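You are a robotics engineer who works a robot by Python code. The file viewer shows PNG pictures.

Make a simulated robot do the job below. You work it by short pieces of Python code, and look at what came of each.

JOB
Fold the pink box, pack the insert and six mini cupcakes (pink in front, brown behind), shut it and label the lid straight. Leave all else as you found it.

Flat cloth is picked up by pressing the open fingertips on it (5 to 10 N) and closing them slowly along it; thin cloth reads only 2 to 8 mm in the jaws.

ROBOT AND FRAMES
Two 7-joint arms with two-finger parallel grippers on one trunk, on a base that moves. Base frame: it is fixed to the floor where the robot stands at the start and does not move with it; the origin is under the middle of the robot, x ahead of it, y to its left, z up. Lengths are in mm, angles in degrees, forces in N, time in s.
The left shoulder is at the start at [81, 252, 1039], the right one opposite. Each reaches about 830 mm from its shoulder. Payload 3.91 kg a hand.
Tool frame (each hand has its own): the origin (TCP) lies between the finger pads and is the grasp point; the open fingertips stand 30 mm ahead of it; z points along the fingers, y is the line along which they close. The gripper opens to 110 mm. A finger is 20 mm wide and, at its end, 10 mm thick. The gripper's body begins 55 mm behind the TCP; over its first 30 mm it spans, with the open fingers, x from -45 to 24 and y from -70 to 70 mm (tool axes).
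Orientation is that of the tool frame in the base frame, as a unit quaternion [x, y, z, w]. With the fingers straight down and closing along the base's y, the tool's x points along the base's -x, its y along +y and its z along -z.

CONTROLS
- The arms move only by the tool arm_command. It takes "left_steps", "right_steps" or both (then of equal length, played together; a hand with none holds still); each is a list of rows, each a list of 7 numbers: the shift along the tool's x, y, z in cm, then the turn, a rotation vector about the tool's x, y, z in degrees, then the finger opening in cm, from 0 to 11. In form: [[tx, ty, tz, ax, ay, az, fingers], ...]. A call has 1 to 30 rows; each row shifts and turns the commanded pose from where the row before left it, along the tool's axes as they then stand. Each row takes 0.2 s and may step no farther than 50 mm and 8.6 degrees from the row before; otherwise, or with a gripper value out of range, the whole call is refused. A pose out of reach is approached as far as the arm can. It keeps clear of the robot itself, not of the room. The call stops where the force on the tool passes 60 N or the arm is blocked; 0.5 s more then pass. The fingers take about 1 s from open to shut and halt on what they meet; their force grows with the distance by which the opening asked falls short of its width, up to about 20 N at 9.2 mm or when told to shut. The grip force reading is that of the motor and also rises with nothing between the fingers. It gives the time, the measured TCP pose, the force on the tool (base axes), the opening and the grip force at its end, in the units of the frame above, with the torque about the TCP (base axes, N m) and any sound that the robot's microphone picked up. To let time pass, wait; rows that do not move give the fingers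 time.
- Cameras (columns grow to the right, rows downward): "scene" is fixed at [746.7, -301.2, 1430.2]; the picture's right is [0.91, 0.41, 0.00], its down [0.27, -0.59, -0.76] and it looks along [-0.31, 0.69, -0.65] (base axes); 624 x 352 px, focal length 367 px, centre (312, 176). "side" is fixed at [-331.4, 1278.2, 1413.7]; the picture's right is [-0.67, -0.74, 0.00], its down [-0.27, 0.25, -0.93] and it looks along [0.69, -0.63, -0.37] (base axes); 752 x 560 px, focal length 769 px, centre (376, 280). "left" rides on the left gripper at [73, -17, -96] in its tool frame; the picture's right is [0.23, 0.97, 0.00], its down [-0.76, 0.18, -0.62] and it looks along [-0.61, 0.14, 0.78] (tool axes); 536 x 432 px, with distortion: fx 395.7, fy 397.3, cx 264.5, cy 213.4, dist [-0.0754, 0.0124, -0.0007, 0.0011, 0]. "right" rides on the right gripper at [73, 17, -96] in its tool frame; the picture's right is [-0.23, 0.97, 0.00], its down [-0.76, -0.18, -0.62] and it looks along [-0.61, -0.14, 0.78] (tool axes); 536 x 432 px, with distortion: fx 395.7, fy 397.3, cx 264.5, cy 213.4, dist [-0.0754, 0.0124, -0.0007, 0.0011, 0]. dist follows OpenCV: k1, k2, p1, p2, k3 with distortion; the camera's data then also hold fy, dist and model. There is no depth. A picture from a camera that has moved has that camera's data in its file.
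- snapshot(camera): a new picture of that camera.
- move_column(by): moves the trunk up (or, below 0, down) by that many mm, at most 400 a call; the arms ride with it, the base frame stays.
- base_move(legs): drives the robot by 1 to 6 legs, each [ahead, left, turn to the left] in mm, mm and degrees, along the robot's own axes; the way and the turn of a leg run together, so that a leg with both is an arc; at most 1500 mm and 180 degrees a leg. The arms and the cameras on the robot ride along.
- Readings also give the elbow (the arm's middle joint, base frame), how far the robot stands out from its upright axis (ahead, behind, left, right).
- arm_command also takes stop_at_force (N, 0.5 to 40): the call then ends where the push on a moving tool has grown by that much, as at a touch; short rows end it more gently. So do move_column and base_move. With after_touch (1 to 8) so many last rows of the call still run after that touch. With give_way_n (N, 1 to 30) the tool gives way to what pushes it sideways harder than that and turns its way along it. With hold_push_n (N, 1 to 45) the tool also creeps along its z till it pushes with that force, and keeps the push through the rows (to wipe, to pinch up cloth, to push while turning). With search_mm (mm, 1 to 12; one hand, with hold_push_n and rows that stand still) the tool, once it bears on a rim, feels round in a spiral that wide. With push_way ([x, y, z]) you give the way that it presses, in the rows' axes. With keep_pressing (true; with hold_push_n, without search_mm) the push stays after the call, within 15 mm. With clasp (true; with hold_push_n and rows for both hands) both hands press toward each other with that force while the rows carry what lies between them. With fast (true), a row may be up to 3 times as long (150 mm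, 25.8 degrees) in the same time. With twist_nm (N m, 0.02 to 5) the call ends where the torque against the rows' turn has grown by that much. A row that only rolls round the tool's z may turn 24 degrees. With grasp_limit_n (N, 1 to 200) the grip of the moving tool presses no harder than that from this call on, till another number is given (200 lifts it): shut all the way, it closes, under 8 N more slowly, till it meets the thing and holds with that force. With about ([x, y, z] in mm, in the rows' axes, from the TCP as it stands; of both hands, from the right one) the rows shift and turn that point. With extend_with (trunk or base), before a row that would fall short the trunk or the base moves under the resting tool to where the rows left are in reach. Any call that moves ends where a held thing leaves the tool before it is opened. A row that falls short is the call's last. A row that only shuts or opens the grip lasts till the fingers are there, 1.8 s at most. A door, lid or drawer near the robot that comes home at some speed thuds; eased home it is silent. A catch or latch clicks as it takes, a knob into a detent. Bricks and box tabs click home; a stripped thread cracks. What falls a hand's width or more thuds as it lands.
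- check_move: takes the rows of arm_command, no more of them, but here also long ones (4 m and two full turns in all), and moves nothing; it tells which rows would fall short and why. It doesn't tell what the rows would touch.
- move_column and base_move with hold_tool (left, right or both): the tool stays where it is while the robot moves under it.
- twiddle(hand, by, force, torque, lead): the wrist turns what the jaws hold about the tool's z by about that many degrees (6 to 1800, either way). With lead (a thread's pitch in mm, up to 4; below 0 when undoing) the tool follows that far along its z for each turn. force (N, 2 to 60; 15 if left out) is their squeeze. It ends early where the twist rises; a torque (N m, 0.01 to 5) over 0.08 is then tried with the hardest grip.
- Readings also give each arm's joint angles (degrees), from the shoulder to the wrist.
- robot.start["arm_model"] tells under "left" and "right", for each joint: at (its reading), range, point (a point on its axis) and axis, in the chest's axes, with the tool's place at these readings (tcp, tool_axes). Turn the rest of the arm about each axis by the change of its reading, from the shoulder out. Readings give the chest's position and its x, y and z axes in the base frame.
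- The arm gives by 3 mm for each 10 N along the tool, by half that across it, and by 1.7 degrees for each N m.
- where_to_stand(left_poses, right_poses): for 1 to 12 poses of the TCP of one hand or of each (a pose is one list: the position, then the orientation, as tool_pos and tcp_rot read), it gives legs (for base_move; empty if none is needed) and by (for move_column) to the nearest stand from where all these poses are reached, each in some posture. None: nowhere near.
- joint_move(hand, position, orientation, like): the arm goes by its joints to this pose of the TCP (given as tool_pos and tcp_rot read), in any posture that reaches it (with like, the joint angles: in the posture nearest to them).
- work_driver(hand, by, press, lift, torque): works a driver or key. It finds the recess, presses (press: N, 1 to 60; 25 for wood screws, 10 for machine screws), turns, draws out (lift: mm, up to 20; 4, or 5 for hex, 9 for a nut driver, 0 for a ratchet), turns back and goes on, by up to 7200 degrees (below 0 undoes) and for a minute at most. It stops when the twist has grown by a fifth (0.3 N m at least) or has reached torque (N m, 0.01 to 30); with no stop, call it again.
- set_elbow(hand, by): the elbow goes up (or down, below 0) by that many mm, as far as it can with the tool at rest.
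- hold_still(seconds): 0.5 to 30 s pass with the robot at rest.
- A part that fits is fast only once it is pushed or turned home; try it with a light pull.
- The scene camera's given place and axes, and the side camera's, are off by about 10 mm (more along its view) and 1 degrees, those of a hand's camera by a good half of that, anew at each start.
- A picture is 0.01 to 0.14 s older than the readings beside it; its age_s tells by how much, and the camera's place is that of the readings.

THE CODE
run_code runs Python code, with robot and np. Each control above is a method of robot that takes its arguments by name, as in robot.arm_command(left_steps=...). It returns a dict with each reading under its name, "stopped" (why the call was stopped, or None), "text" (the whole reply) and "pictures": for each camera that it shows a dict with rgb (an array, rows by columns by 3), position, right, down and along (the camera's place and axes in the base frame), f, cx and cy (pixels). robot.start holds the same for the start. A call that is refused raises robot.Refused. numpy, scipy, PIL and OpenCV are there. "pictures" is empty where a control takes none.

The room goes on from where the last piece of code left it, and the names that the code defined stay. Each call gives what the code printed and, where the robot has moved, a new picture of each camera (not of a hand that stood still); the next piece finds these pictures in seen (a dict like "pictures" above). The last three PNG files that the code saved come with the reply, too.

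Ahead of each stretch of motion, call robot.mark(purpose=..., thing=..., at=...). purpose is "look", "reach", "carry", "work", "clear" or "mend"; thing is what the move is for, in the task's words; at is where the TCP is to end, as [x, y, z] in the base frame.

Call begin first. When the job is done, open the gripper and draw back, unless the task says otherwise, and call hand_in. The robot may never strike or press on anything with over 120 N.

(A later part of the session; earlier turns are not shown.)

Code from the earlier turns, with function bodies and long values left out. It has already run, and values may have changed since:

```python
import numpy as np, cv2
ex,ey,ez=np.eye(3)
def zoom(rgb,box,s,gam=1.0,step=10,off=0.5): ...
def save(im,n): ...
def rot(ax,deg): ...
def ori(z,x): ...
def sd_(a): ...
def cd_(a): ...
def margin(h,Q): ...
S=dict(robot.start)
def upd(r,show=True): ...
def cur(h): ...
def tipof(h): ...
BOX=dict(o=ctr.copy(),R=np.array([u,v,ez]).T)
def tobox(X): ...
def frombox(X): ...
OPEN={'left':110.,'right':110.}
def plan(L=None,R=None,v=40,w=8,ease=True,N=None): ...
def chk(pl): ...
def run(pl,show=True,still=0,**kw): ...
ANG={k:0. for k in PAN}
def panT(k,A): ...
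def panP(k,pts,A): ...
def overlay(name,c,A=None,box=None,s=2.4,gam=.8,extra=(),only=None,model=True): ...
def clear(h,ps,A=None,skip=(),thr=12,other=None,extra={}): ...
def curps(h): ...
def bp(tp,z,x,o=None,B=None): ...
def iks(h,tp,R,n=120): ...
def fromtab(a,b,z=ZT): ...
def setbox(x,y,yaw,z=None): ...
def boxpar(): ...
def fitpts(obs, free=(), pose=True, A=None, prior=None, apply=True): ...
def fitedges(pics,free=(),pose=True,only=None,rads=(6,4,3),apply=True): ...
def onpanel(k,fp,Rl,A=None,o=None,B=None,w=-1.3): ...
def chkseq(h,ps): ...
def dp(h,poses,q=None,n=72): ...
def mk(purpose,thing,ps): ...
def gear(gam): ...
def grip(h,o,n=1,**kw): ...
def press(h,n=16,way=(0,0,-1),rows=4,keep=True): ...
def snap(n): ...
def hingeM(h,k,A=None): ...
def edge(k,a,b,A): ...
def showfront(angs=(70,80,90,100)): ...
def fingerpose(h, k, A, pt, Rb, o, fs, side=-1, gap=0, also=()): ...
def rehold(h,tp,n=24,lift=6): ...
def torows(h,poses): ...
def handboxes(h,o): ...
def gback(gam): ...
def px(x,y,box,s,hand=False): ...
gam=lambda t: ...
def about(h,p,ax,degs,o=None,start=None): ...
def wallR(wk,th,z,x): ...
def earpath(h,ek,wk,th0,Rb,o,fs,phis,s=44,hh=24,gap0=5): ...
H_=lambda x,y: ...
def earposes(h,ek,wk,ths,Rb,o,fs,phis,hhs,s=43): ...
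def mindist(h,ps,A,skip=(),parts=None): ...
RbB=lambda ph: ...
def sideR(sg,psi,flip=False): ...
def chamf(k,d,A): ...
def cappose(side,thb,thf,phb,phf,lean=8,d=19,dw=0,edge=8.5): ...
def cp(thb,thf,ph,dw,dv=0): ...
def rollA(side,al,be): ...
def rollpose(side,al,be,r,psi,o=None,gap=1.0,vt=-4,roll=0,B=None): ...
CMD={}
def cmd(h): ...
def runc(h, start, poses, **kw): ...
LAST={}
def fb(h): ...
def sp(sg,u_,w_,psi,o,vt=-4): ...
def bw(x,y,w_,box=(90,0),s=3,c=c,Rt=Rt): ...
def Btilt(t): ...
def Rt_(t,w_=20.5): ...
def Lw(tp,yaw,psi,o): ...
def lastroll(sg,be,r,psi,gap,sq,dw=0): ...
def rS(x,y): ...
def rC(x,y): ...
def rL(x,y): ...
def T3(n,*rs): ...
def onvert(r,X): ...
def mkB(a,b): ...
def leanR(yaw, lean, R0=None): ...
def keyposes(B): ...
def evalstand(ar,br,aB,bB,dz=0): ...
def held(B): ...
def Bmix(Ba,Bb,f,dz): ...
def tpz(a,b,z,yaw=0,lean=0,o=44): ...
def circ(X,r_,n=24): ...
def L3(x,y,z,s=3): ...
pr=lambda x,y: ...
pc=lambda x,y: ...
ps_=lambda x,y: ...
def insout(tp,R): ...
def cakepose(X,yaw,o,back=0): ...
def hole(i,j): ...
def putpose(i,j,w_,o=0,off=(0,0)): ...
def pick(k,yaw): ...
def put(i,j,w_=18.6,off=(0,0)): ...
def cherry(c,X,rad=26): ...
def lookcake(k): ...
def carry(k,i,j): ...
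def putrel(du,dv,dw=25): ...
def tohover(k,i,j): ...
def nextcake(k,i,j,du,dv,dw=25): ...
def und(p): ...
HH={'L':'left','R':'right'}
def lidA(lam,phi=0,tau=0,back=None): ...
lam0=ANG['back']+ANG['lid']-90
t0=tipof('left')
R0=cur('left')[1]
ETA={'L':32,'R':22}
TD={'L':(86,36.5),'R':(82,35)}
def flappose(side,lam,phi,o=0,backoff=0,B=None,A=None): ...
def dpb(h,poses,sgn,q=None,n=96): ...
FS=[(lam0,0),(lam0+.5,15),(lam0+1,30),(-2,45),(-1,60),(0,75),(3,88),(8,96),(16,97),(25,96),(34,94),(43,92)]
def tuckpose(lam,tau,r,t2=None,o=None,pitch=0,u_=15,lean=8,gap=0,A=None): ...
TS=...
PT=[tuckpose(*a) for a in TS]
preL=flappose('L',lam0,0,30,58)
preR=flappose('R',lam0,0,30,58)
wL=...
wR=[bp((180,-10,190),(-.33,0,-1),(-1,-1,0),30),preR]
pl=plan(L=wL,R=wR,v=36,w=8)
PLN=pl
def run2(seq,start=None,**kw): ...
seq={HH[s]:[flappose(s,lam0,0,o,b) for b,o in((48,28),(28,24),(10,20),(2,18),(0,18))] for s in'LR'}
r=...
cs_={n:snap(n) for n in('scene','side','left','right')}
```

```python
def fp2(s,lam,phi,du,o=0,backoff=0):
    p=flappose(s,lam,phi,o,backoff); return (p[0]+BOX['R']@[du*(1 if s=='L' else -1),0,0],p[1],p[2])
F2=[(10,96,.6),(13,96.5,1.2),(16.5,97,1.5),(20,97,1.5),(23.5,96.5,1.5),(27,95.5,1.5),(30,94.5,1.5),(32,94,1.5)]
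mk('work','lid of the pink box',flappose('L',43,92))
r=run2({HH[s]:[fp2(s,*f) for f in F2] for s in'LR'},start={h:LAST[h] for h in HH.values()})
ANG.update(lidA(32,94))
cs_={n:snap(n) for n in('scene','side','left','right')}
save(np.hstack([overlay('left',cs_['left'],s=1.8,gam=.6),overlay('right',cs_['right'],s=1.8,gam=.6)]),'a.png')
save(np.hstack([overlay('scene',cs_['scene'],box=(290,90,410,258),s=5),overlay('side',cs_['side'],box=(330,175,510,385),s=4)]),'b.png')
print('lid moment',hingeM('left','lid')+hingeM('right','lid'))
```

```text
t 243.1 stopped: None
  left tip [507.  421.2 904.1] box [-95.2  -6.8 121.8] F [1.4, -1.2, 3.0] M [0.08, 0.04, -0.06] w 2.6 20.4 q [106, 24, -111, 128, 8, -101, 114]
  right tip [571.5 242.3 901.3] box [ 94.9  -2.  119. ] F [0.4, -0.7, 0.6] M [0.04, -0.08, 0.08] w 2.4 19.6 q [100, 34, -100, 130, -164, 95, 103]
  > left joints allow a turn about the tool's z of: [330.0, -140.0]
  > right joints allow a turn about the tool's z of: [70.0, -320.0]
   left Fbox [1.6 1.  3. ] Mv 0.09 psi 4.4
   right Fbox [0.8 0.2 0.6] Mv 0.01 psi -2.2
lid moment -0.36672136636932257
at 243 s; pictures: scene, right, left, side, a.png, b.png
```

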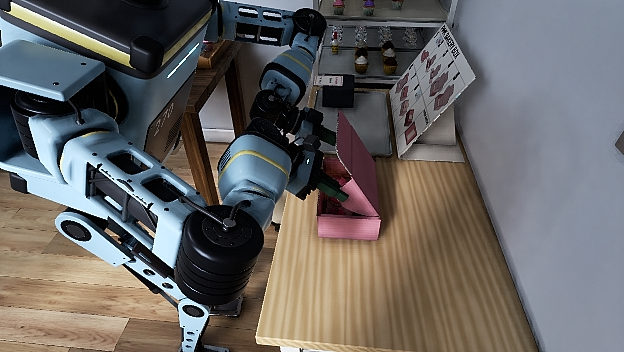

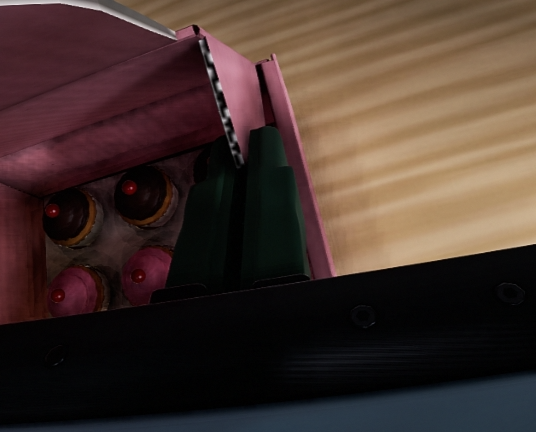

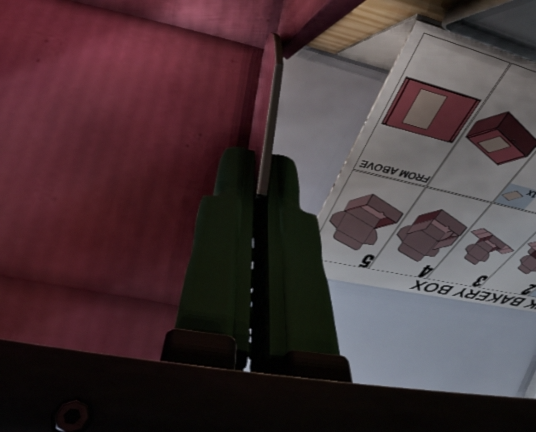

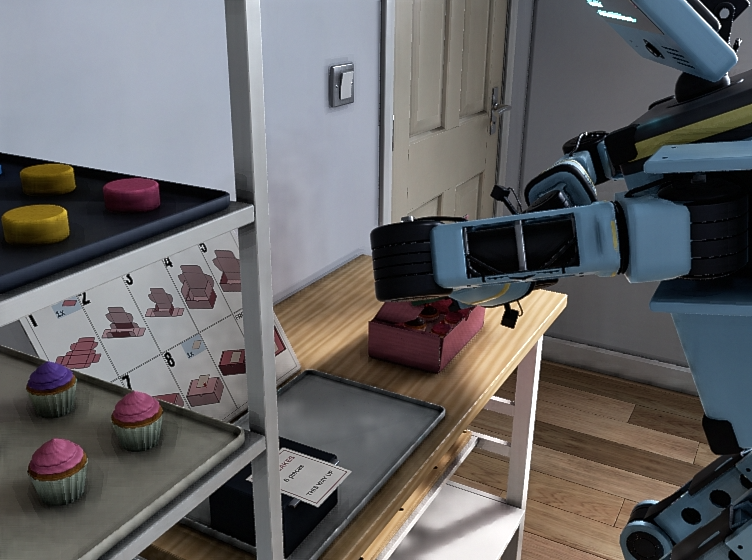

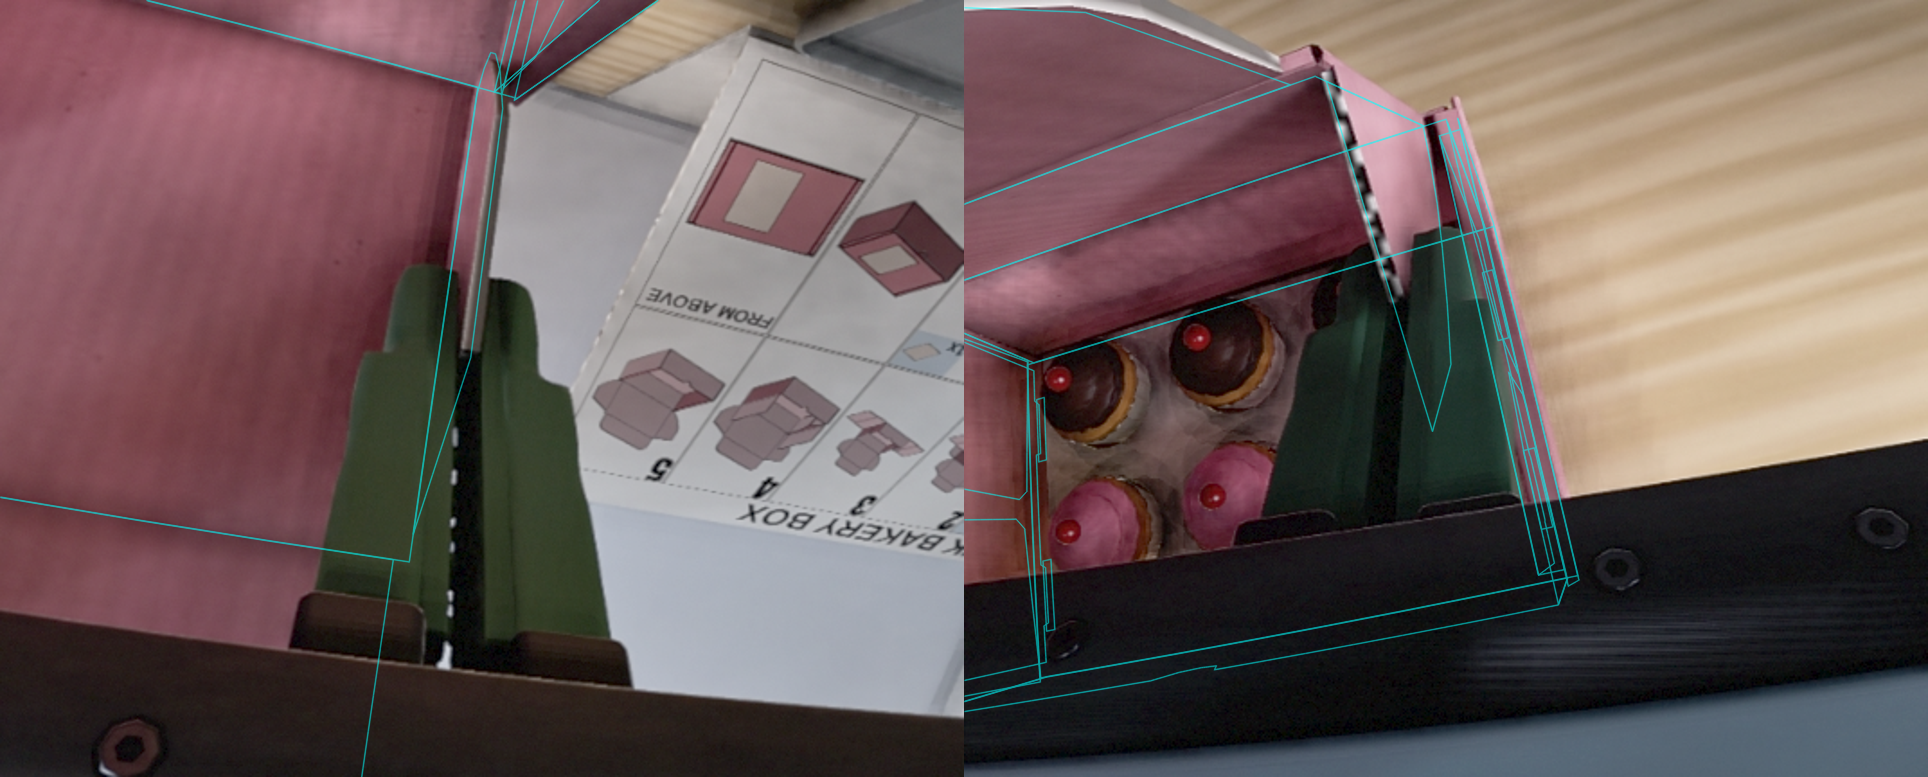

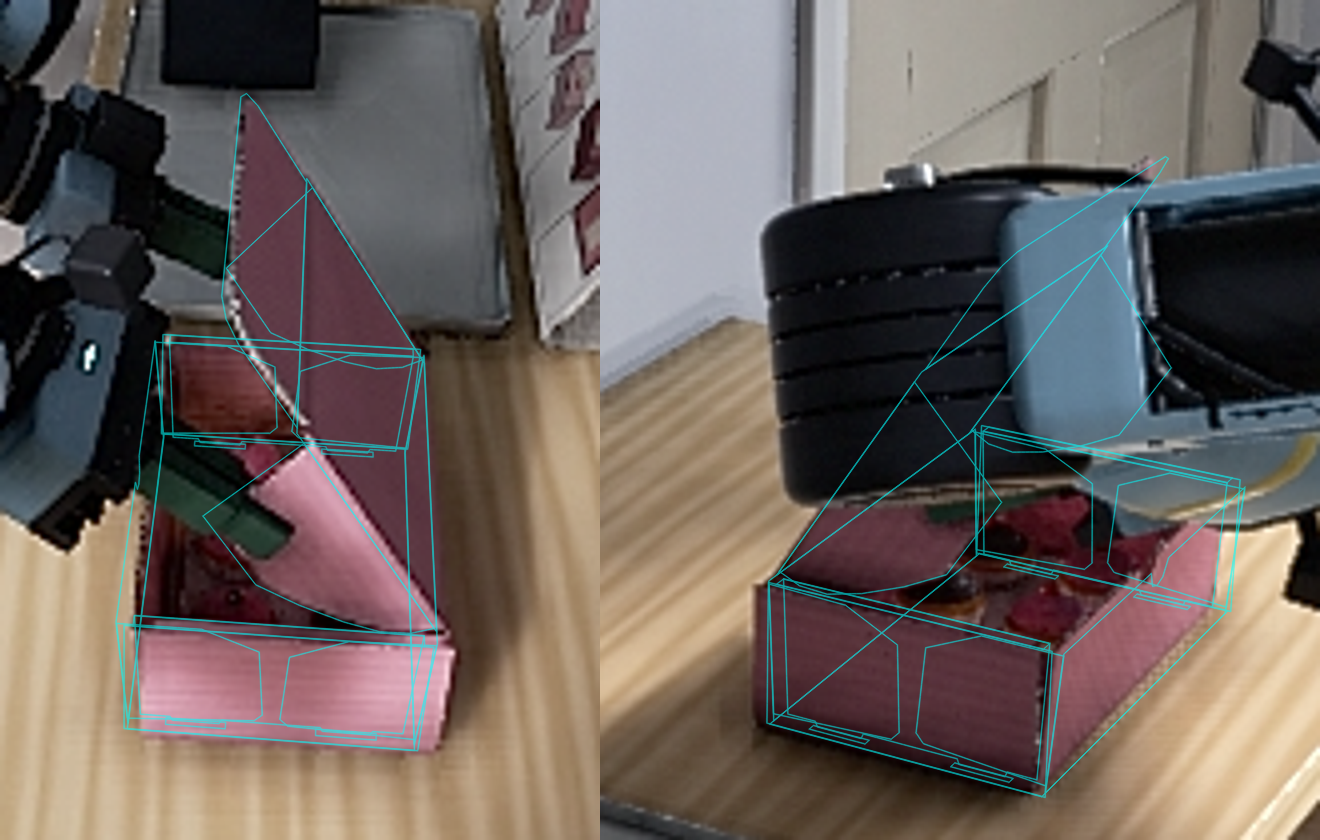

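```python
save(np.hstack([zoom(cs_['left']['rgb'],(220,0,340,120),7,gam=.5,step=50),zoom(cs_['right']['rgb'],(200,40,320,160),7,gam=.5,step=50)]),'a.png')
save(np.hstack([zoom(cs_['scene']['rgb'],(310,165,390,245),10,gam=.7,step=20,off=0),zoom(cs_['side']['rgb'],(360,290,460,370),10,gam=.6,step=20,off=0)]),'b.png')
```

```text
at 243 s; pictures: a.png, b.png
```

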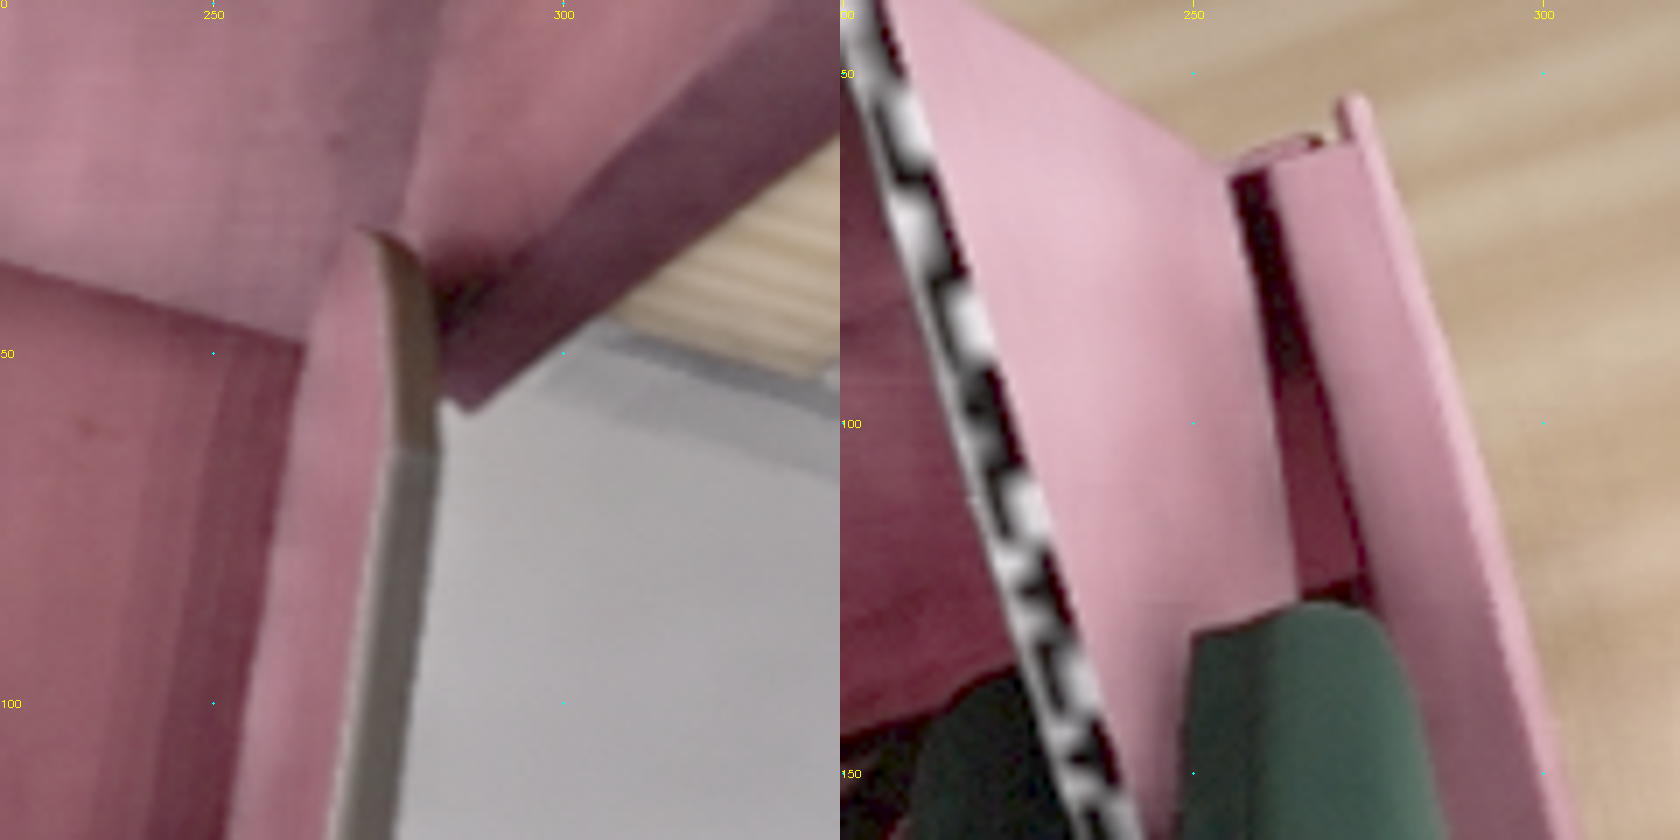

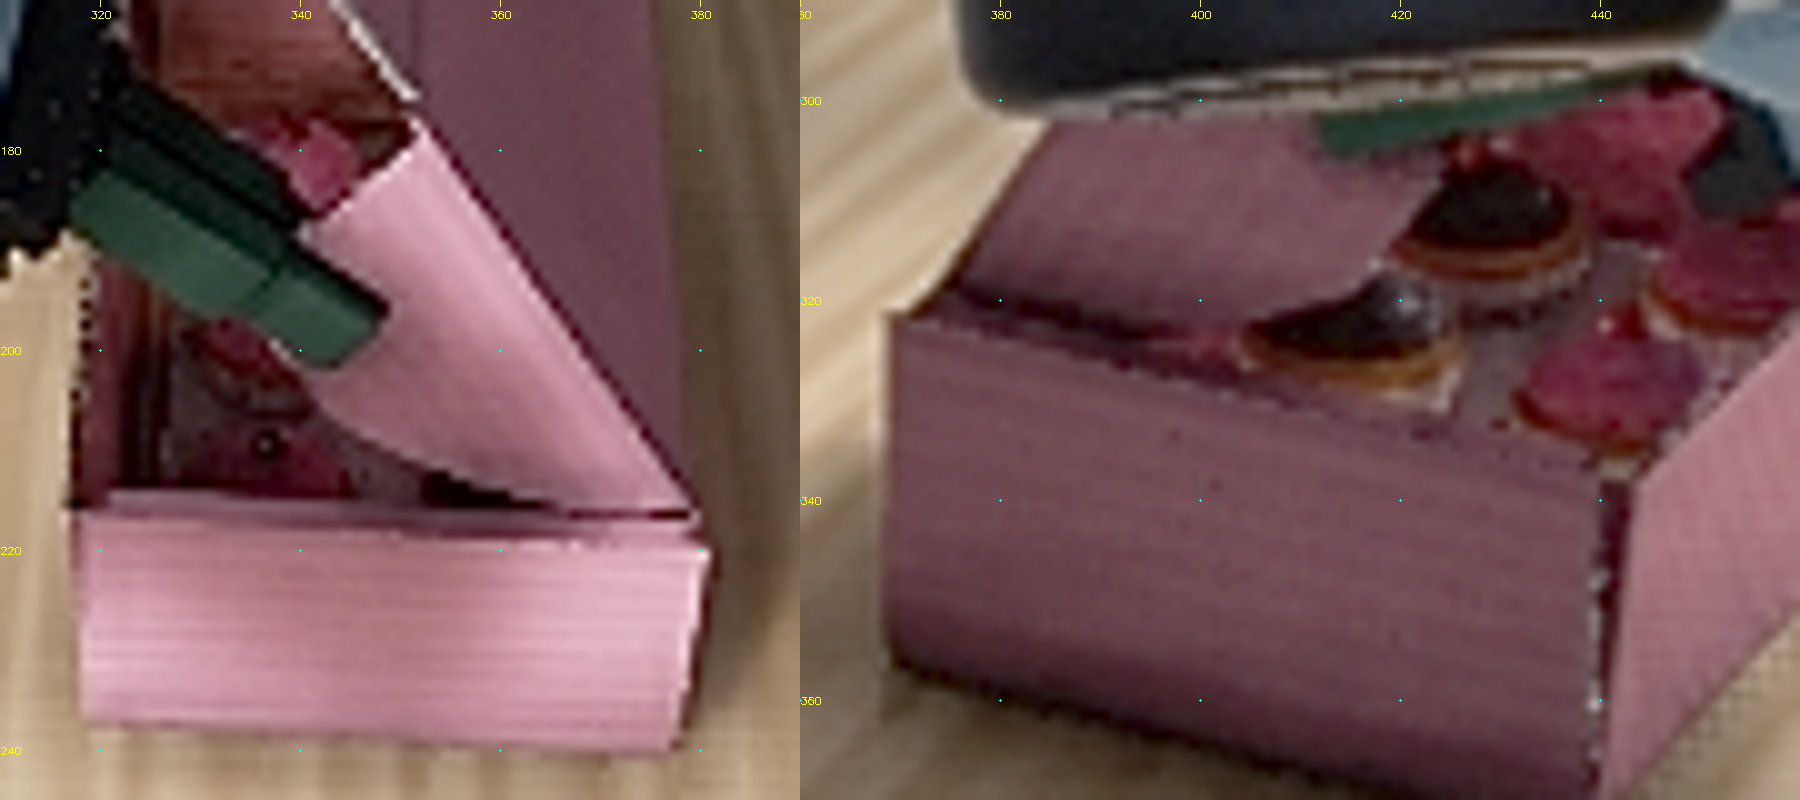

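```python
def fp3(s,lam,phi,du,dw,o=0,backoff=0):
    p=fp2(s,lam,phi,du,o,backoff); return (p[0]+[0,0,dw*(1 if s=='L' else .3)],p[1],p[2])
F3=[(34,94,1.5,.4),(37,93.5,1.5,.8),(40,93,1.5,1),(42,92.5,1.5,1),(43,92,1.5,1)]
seq={HH[s]:[fp3(s,*f) for f in F3] for s in'LR'}
CMD.update({h:LAST[h] for h in HH.values()}); ck=chk(seq); CMD.clear()
if 'every row' in ck['text']:
    r=run2(seq,start={h:LAST[h] for h in HH.values()}); ANG.update(lidA(43,92))
cs_={n:snap(n) for n in('scene','side','left','right')}
save(np.hstack([overlay('left',cs_['left'],s=1.8,gam=.6),overlay('right',cs_['right'],s=1.8,gam=.6)]),'a.png')
save(np.hstack([zoom(cs_['scene']['rgb'],(300,155,390,245),10,gam=.7,step=20,off=0),zoom(cs_['side']['rgb'],(360,285,460,375),10,gam=.6,step=20,off=0)]),'b.png')
print('lid moment',hingeM('left','lid')+hingeM('right','lid'))
```

```text
check: every row is in reach
t 244.6 stopped: None
  left tip [498.7 419.5 888.3] box [-96.2 -15.2 106. ] F [-0.3, -0.8, 4.0] M [0.18, -0.21, -0.06] w 2.6 20.2 q [103, 21, -121, 125, -9, -106, 118]
  right tip [564.  238.  884.7] box [ 96.6 -10.4 102.4] F [-0.6, -0.8, -0.5] M [0.18, -0.08, 0.2] w 2.4 19.8 q [128, 12, -141, 130, -164, 94, 145]
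  > left joints allow a turn about the tool's z of: [330.0, -130.0]
  > right joints allow a turn about the tool's z of: [30.0, -320.0]
   left Fbox [ 0.7 -0.5  4. ] Mv 0.10 psi 4.2
   right Fbox [ 0.6 -0.8 -0.5] Mv 0.15 psi -1.7
lid moment 0.04988054918703047
at 245 s; pictures: scene, right, left, side, a.png, b.png
```

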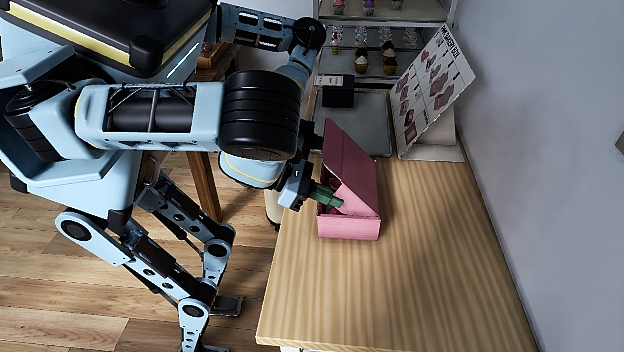

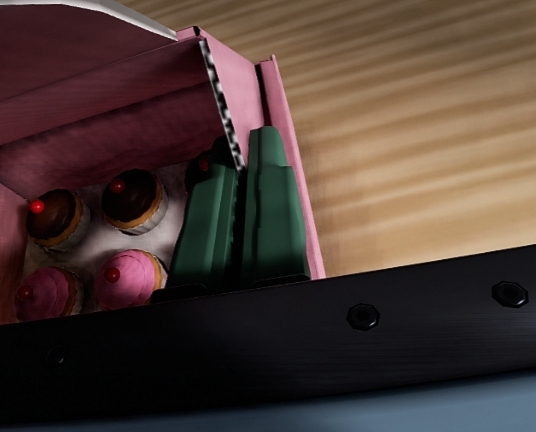

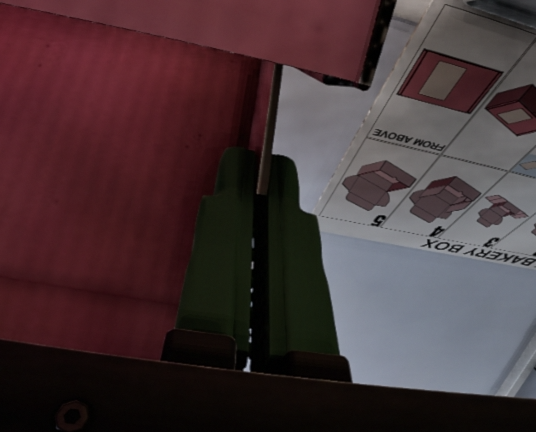

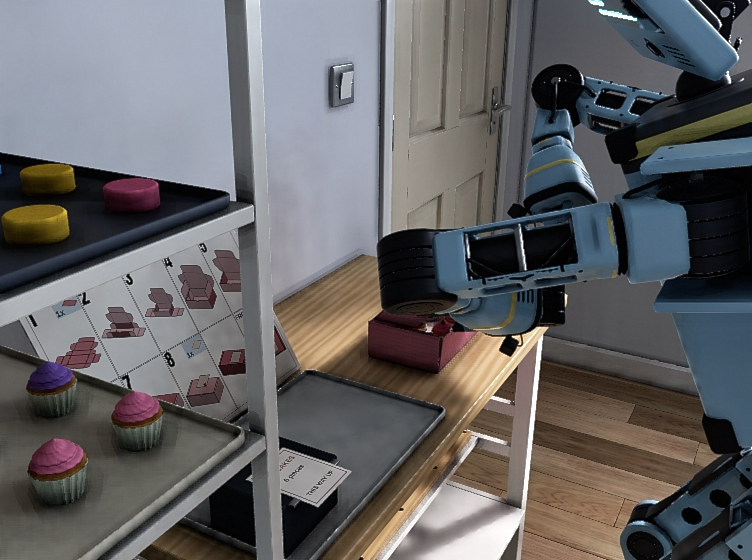

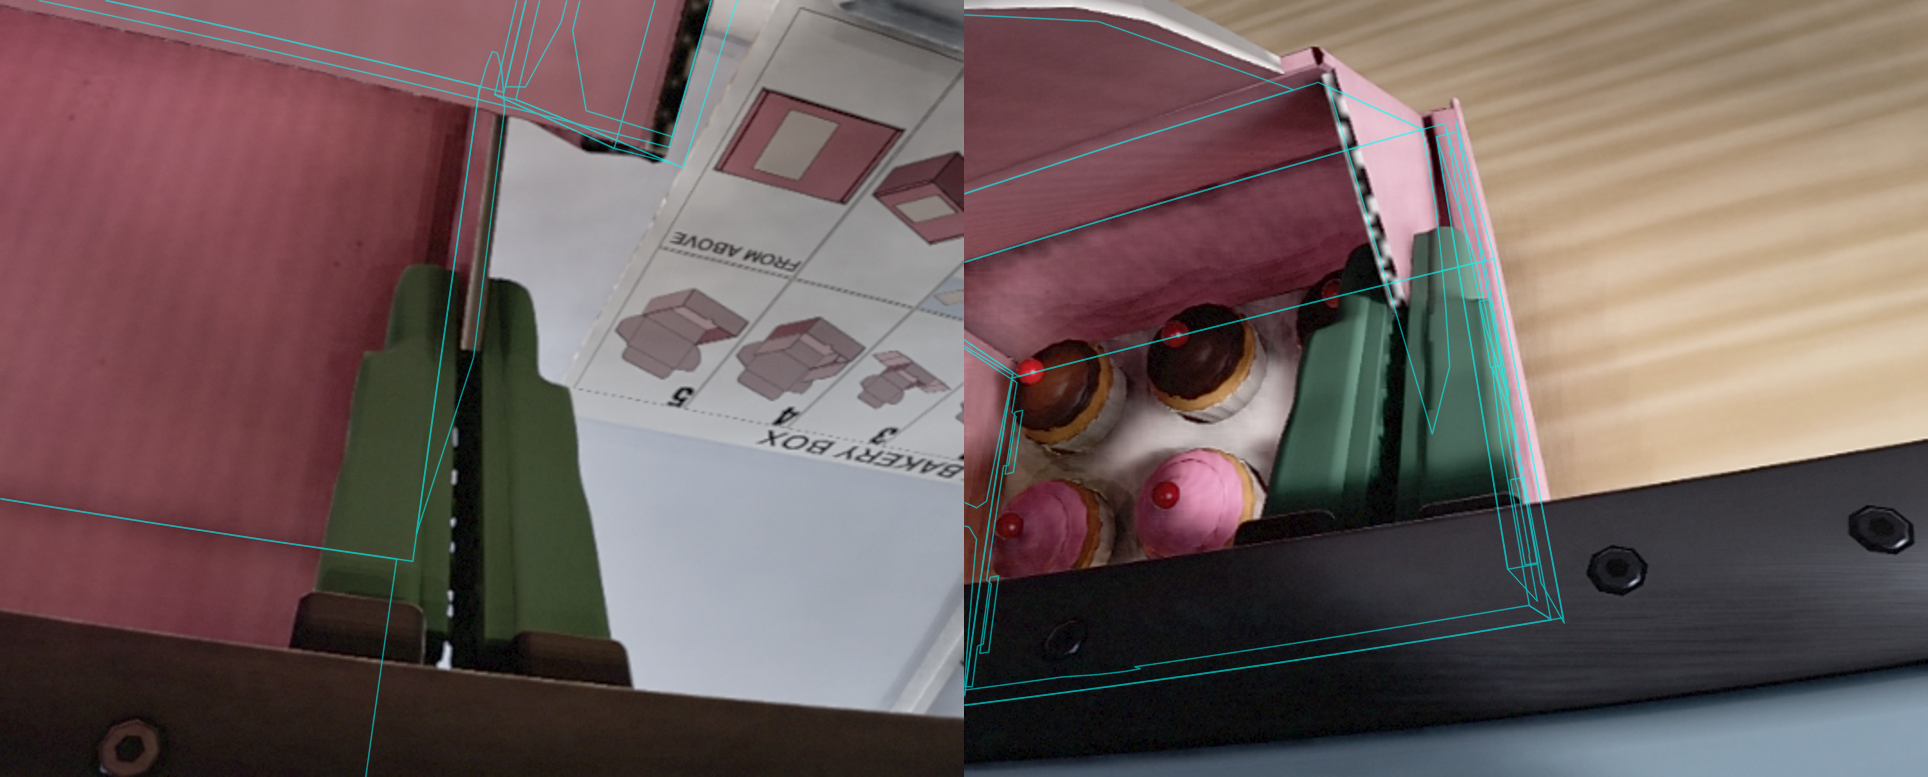

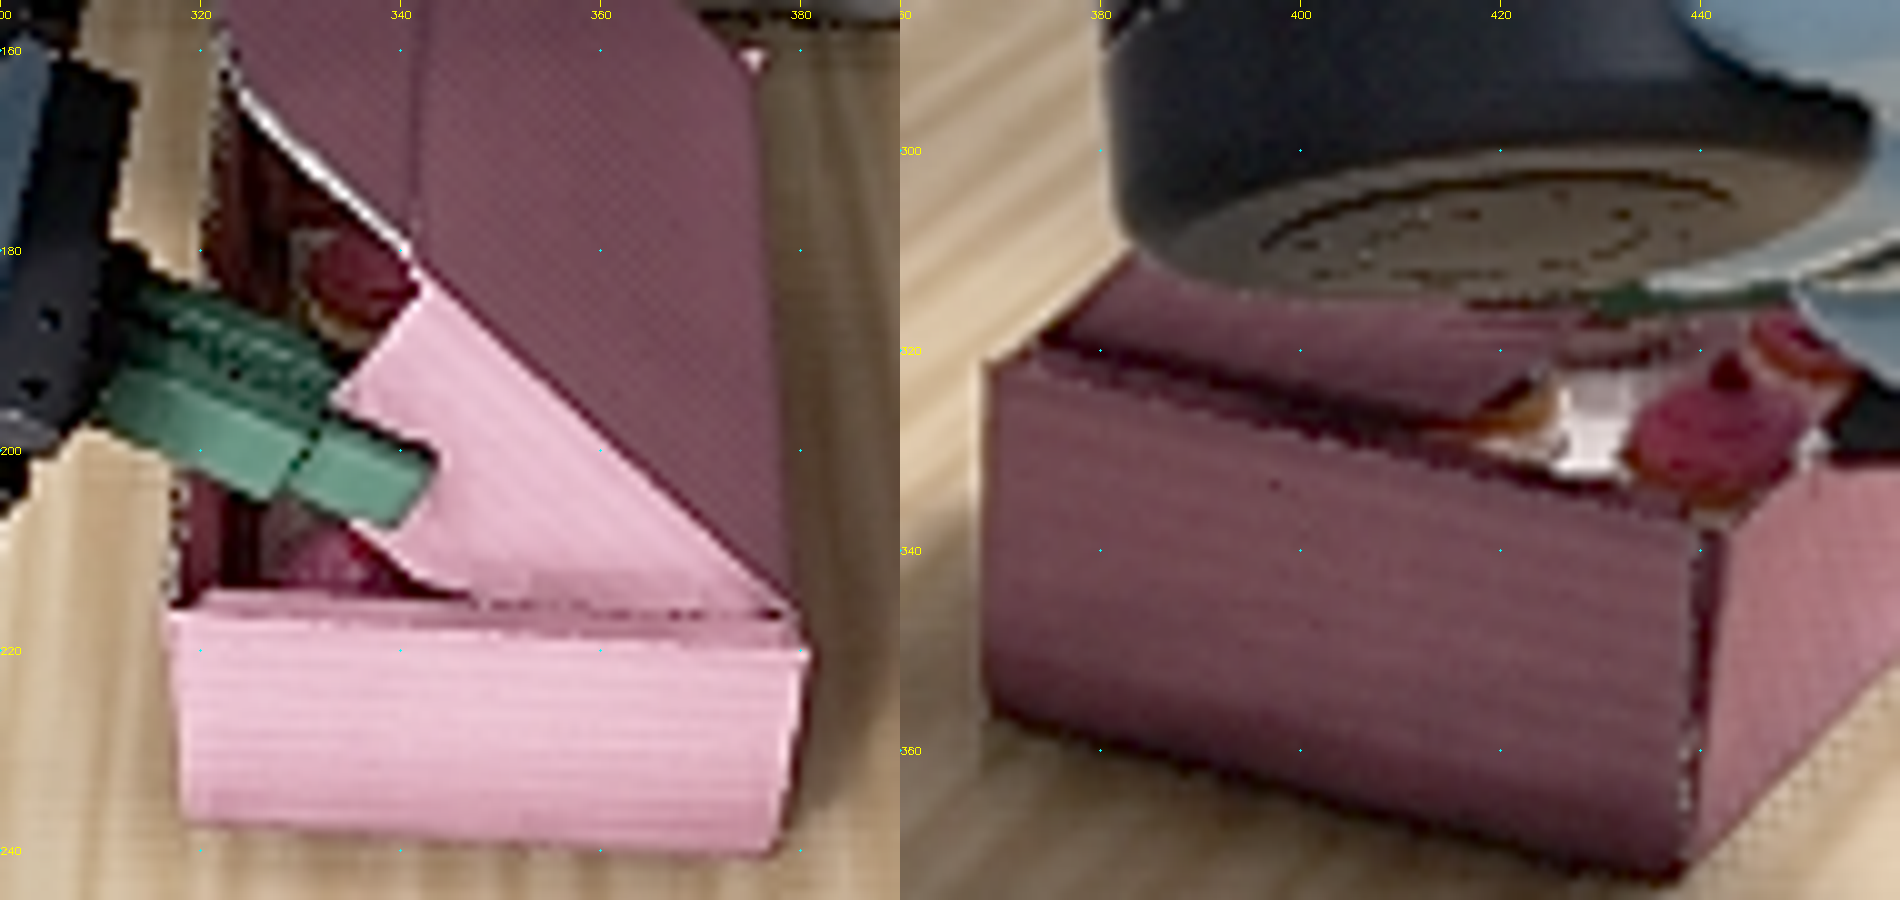

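```python
Bold=dict(o=BOX['o'].copy(),R=BOX['R'].copy()); pLhold=LAST['left']
pc=lambda x,y:px(x,y,(300,155),10); ps_=lambda x,y:px(x-900,y,(360,285),10); pr=lambda x,y:px(x-964,y,(0,0),1.8,True); pl_=lambda x,y:px(x,y,(0,0),1.8,True)
sc,si,cR,cL=cs_['scene'],cs_['side'],cs_['right'],cs_['left']
obs=[('scene',sc,'base',(109,-68,-2.5),pc(187,820)),('scene',sc,'base',(109,68,-2.5),pc(772,856)),('scene',sc,'outR',(176.5,-68,-1.3),pc(168,612)),('scene',sc,'outR',(176.5,68,-1.3),pc(810,655)),('scene',sc,'lid',(97,263,-1.3),pc(415,265)),('scene',sc,'lid',(97,134.5,-1.3),pc(793,614)),
('side',si,'base',(-109,68,-2.5),ps_(985,712)),('side',si,'base',(-109,-68,-2.5),ps_(1680,882)),('side',si,'outL',(-176.5,68,-1.3),ps_(982,362)),('right',cR,'outR',(176.5,68,-.5),pr(1455,100)),('right',cR,'lid',(97,263,-1.3),pr(1318,55)),('left',cL,'front',(-104,-134,-1.3),pl_(652,148))]
fitpts(obs,free=('back','lid','front'))
print('lam',ANG['back']+ANG['lid']-90,'hinge',panP('lid',[(0,134.5)],ANG)[0],'L tip',tobox(tipof('left')))
save(np.hstack([overlay('scene',sc,box=(300,110,400,250),s=6),overlay('right',cR,box=(0,0,400,336),s=2.5,gam=.6)]),'a.png')
LAM=ANG['back']+ANG['lid']-90
def Rw(tp,pitch,yaw,o,lean=0): return (frombox(tp),BOX['R']@rot(ex,pitch)@rot(ey,lean)@rot(ez,yaw)@ori((0,0,-1),(0,1,0)),o)
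tR=tobox(tipof('right'))
p0_=tuckpose(LAM,0,52,None,90,0)[0]; preT=(p0_[0]+[0,0,12],p0_[1],90)
wR=[Rw(tR+[2,-14,12],60,2,26,1),Rw(tR+[10,-33,28],53,10,26,5),Rw(tR+[38,-38,48],42,24,26,10),Rw((140,-42,205),20,52,36,12),Rw((90,-16,236),5,80,70,10),preT]
pl={'right':[(tipof('right'),cur('right')[1],26)]+plan(R=wR,v=34,w=8)['right']}; PLN=pl
for p in pl['right']: print(tobox(p[0]).round(0),round(p[2]),clear('right',p,thr=7,other=curps('left')))
chk(pl)
```

```text
box [549.8 335.1 -71.3] tab [163.2 354.4] yaw/table -0.1 {'back': np.float64(89.4), 'lid': np.float64(44.1), 'front': np.float64(84.9)} res [-0.9  0.2 -0.6  0.8  1.2 -0.4 -0.9 -0.6  0.3  0.2  0.6 -0.4 -0.4  0.4 -0.4  1.7  0.3 -1.1 -1.3  2.2 -0.7  0.2 -0.1 -4.8]
lam 43.48121726972744 hinge [ 0.  67.2 68. ] L tip [-96.3 -21.4 106. ]
[ 96. -18. 102.] 26 []
[ 97. -25. 108.] 12 ['tip-/flR 5']
[100. -39. 120.] 26 []
[107. -51. 131.] 26 []
[121. -55. 139.] 26 []
[134. -56. 148.] 26 []
[136. -54. 160.] 28 []
[137. -50. 174.] 30 []
[138. -46. 188.] 33 []
[140. -43. 201.] 35 []
[138. -39. 212.] 42 []
[127. -32. 223.] 51 []
[110. -24. 232.] 60 []
[ 91. -16. 236.] 69 []
[ 61. -10. 232.] 79 []
[ 30.  -7. 222.] 87 []
[ 15.  -7. 216.] 90 []
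check: every row is in reach
at 245 s; pictures: scene, side, a.png
```

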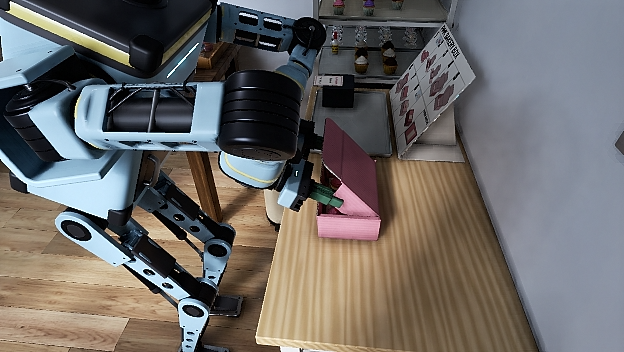

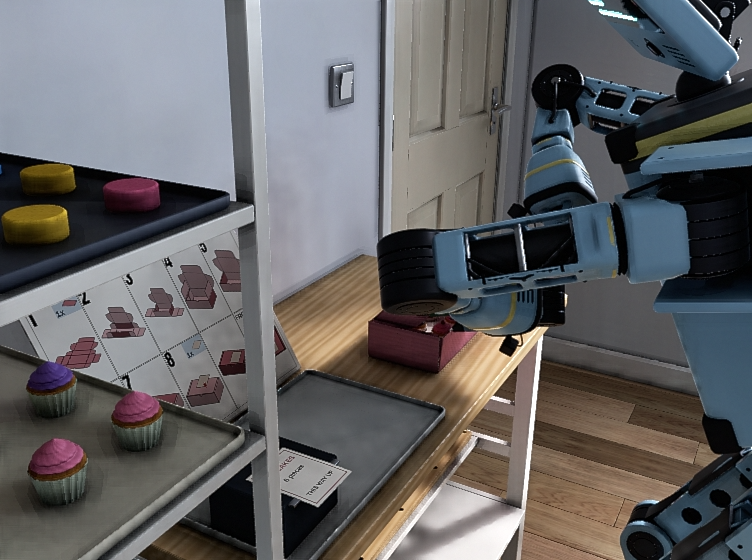

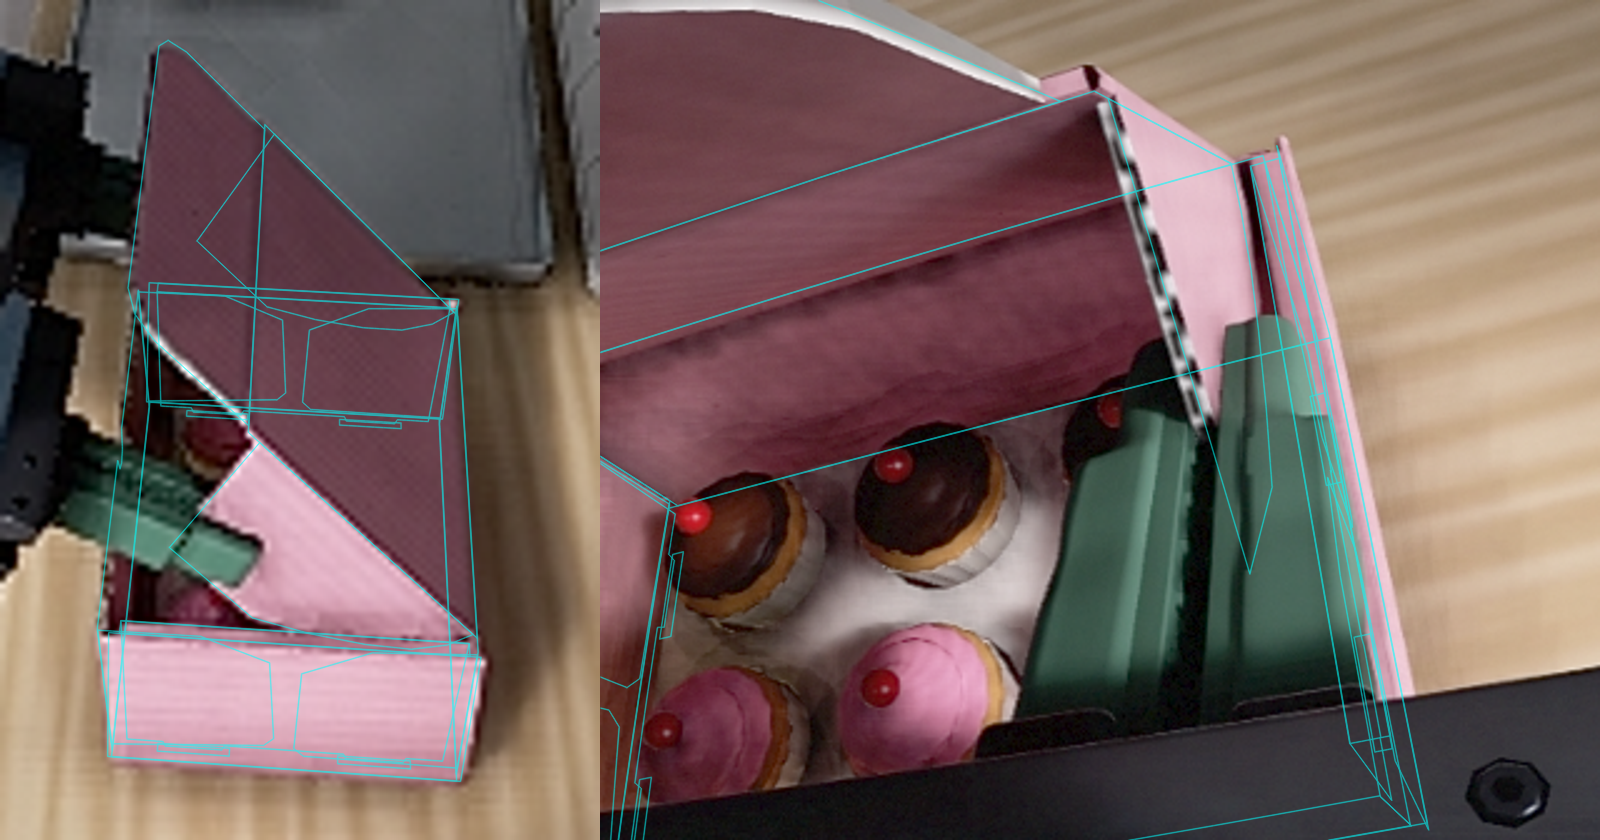

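```python
PLN={'right':[(p[0],p[1],max(26,p[2])) for p in PLN['right']]}
mk('reach','front tuck of the lid',preT)
r=run(PLN); LAST['right']=PLN['right'][-1]; fb('left'); fb('right')
ANG.update(flR=88.5)
cs_={n:snap(n) for n in('scene','side','left','right')}
save(np.hstack([overlay('left',cs_['left'],s=1.8,gam=.6),overlay('right',cs_['right'],s=1.8,gam=.6)]),'a.png')
save(np.hstack([overlay('scene',cs_['scene'],box=(300,110,400,250),s=6),overlay('side',cs_['side'],box=(330,175,510,385),s=4)]),'b.png')
```

```text
t 248.8 stopped: None
  left tip [498.1 419.6 888. ] box [-96.6 -21.8 105.7] F [-0.1, -1.2, 0.9] M [0.1, 0.06, 0.03] w 2.6 20.7 q [103, 21, -121, 126, -8, -107, 118]
  right tip [548.1 318.3 999.1] box [ 15.4  -7.  216.8] F [0.7, -1.1, -0.7] M [-0.02, -0.02, 0.0] w 90.5 0.0 q [140, 18, -111, 92, -64, 71, -24]
  > right joints allow a turn about the tool's z of: [220.0, -150.0]
   left Fbox [ 1.1 -0.5  0.9] Mv 0.11 psi 3.2
   right Fbox [ 1.3  0.3 -0.7] Mv -0.03 psi 7.8
at 249 s; pictures: scene, right, side, a.png, b.png
```

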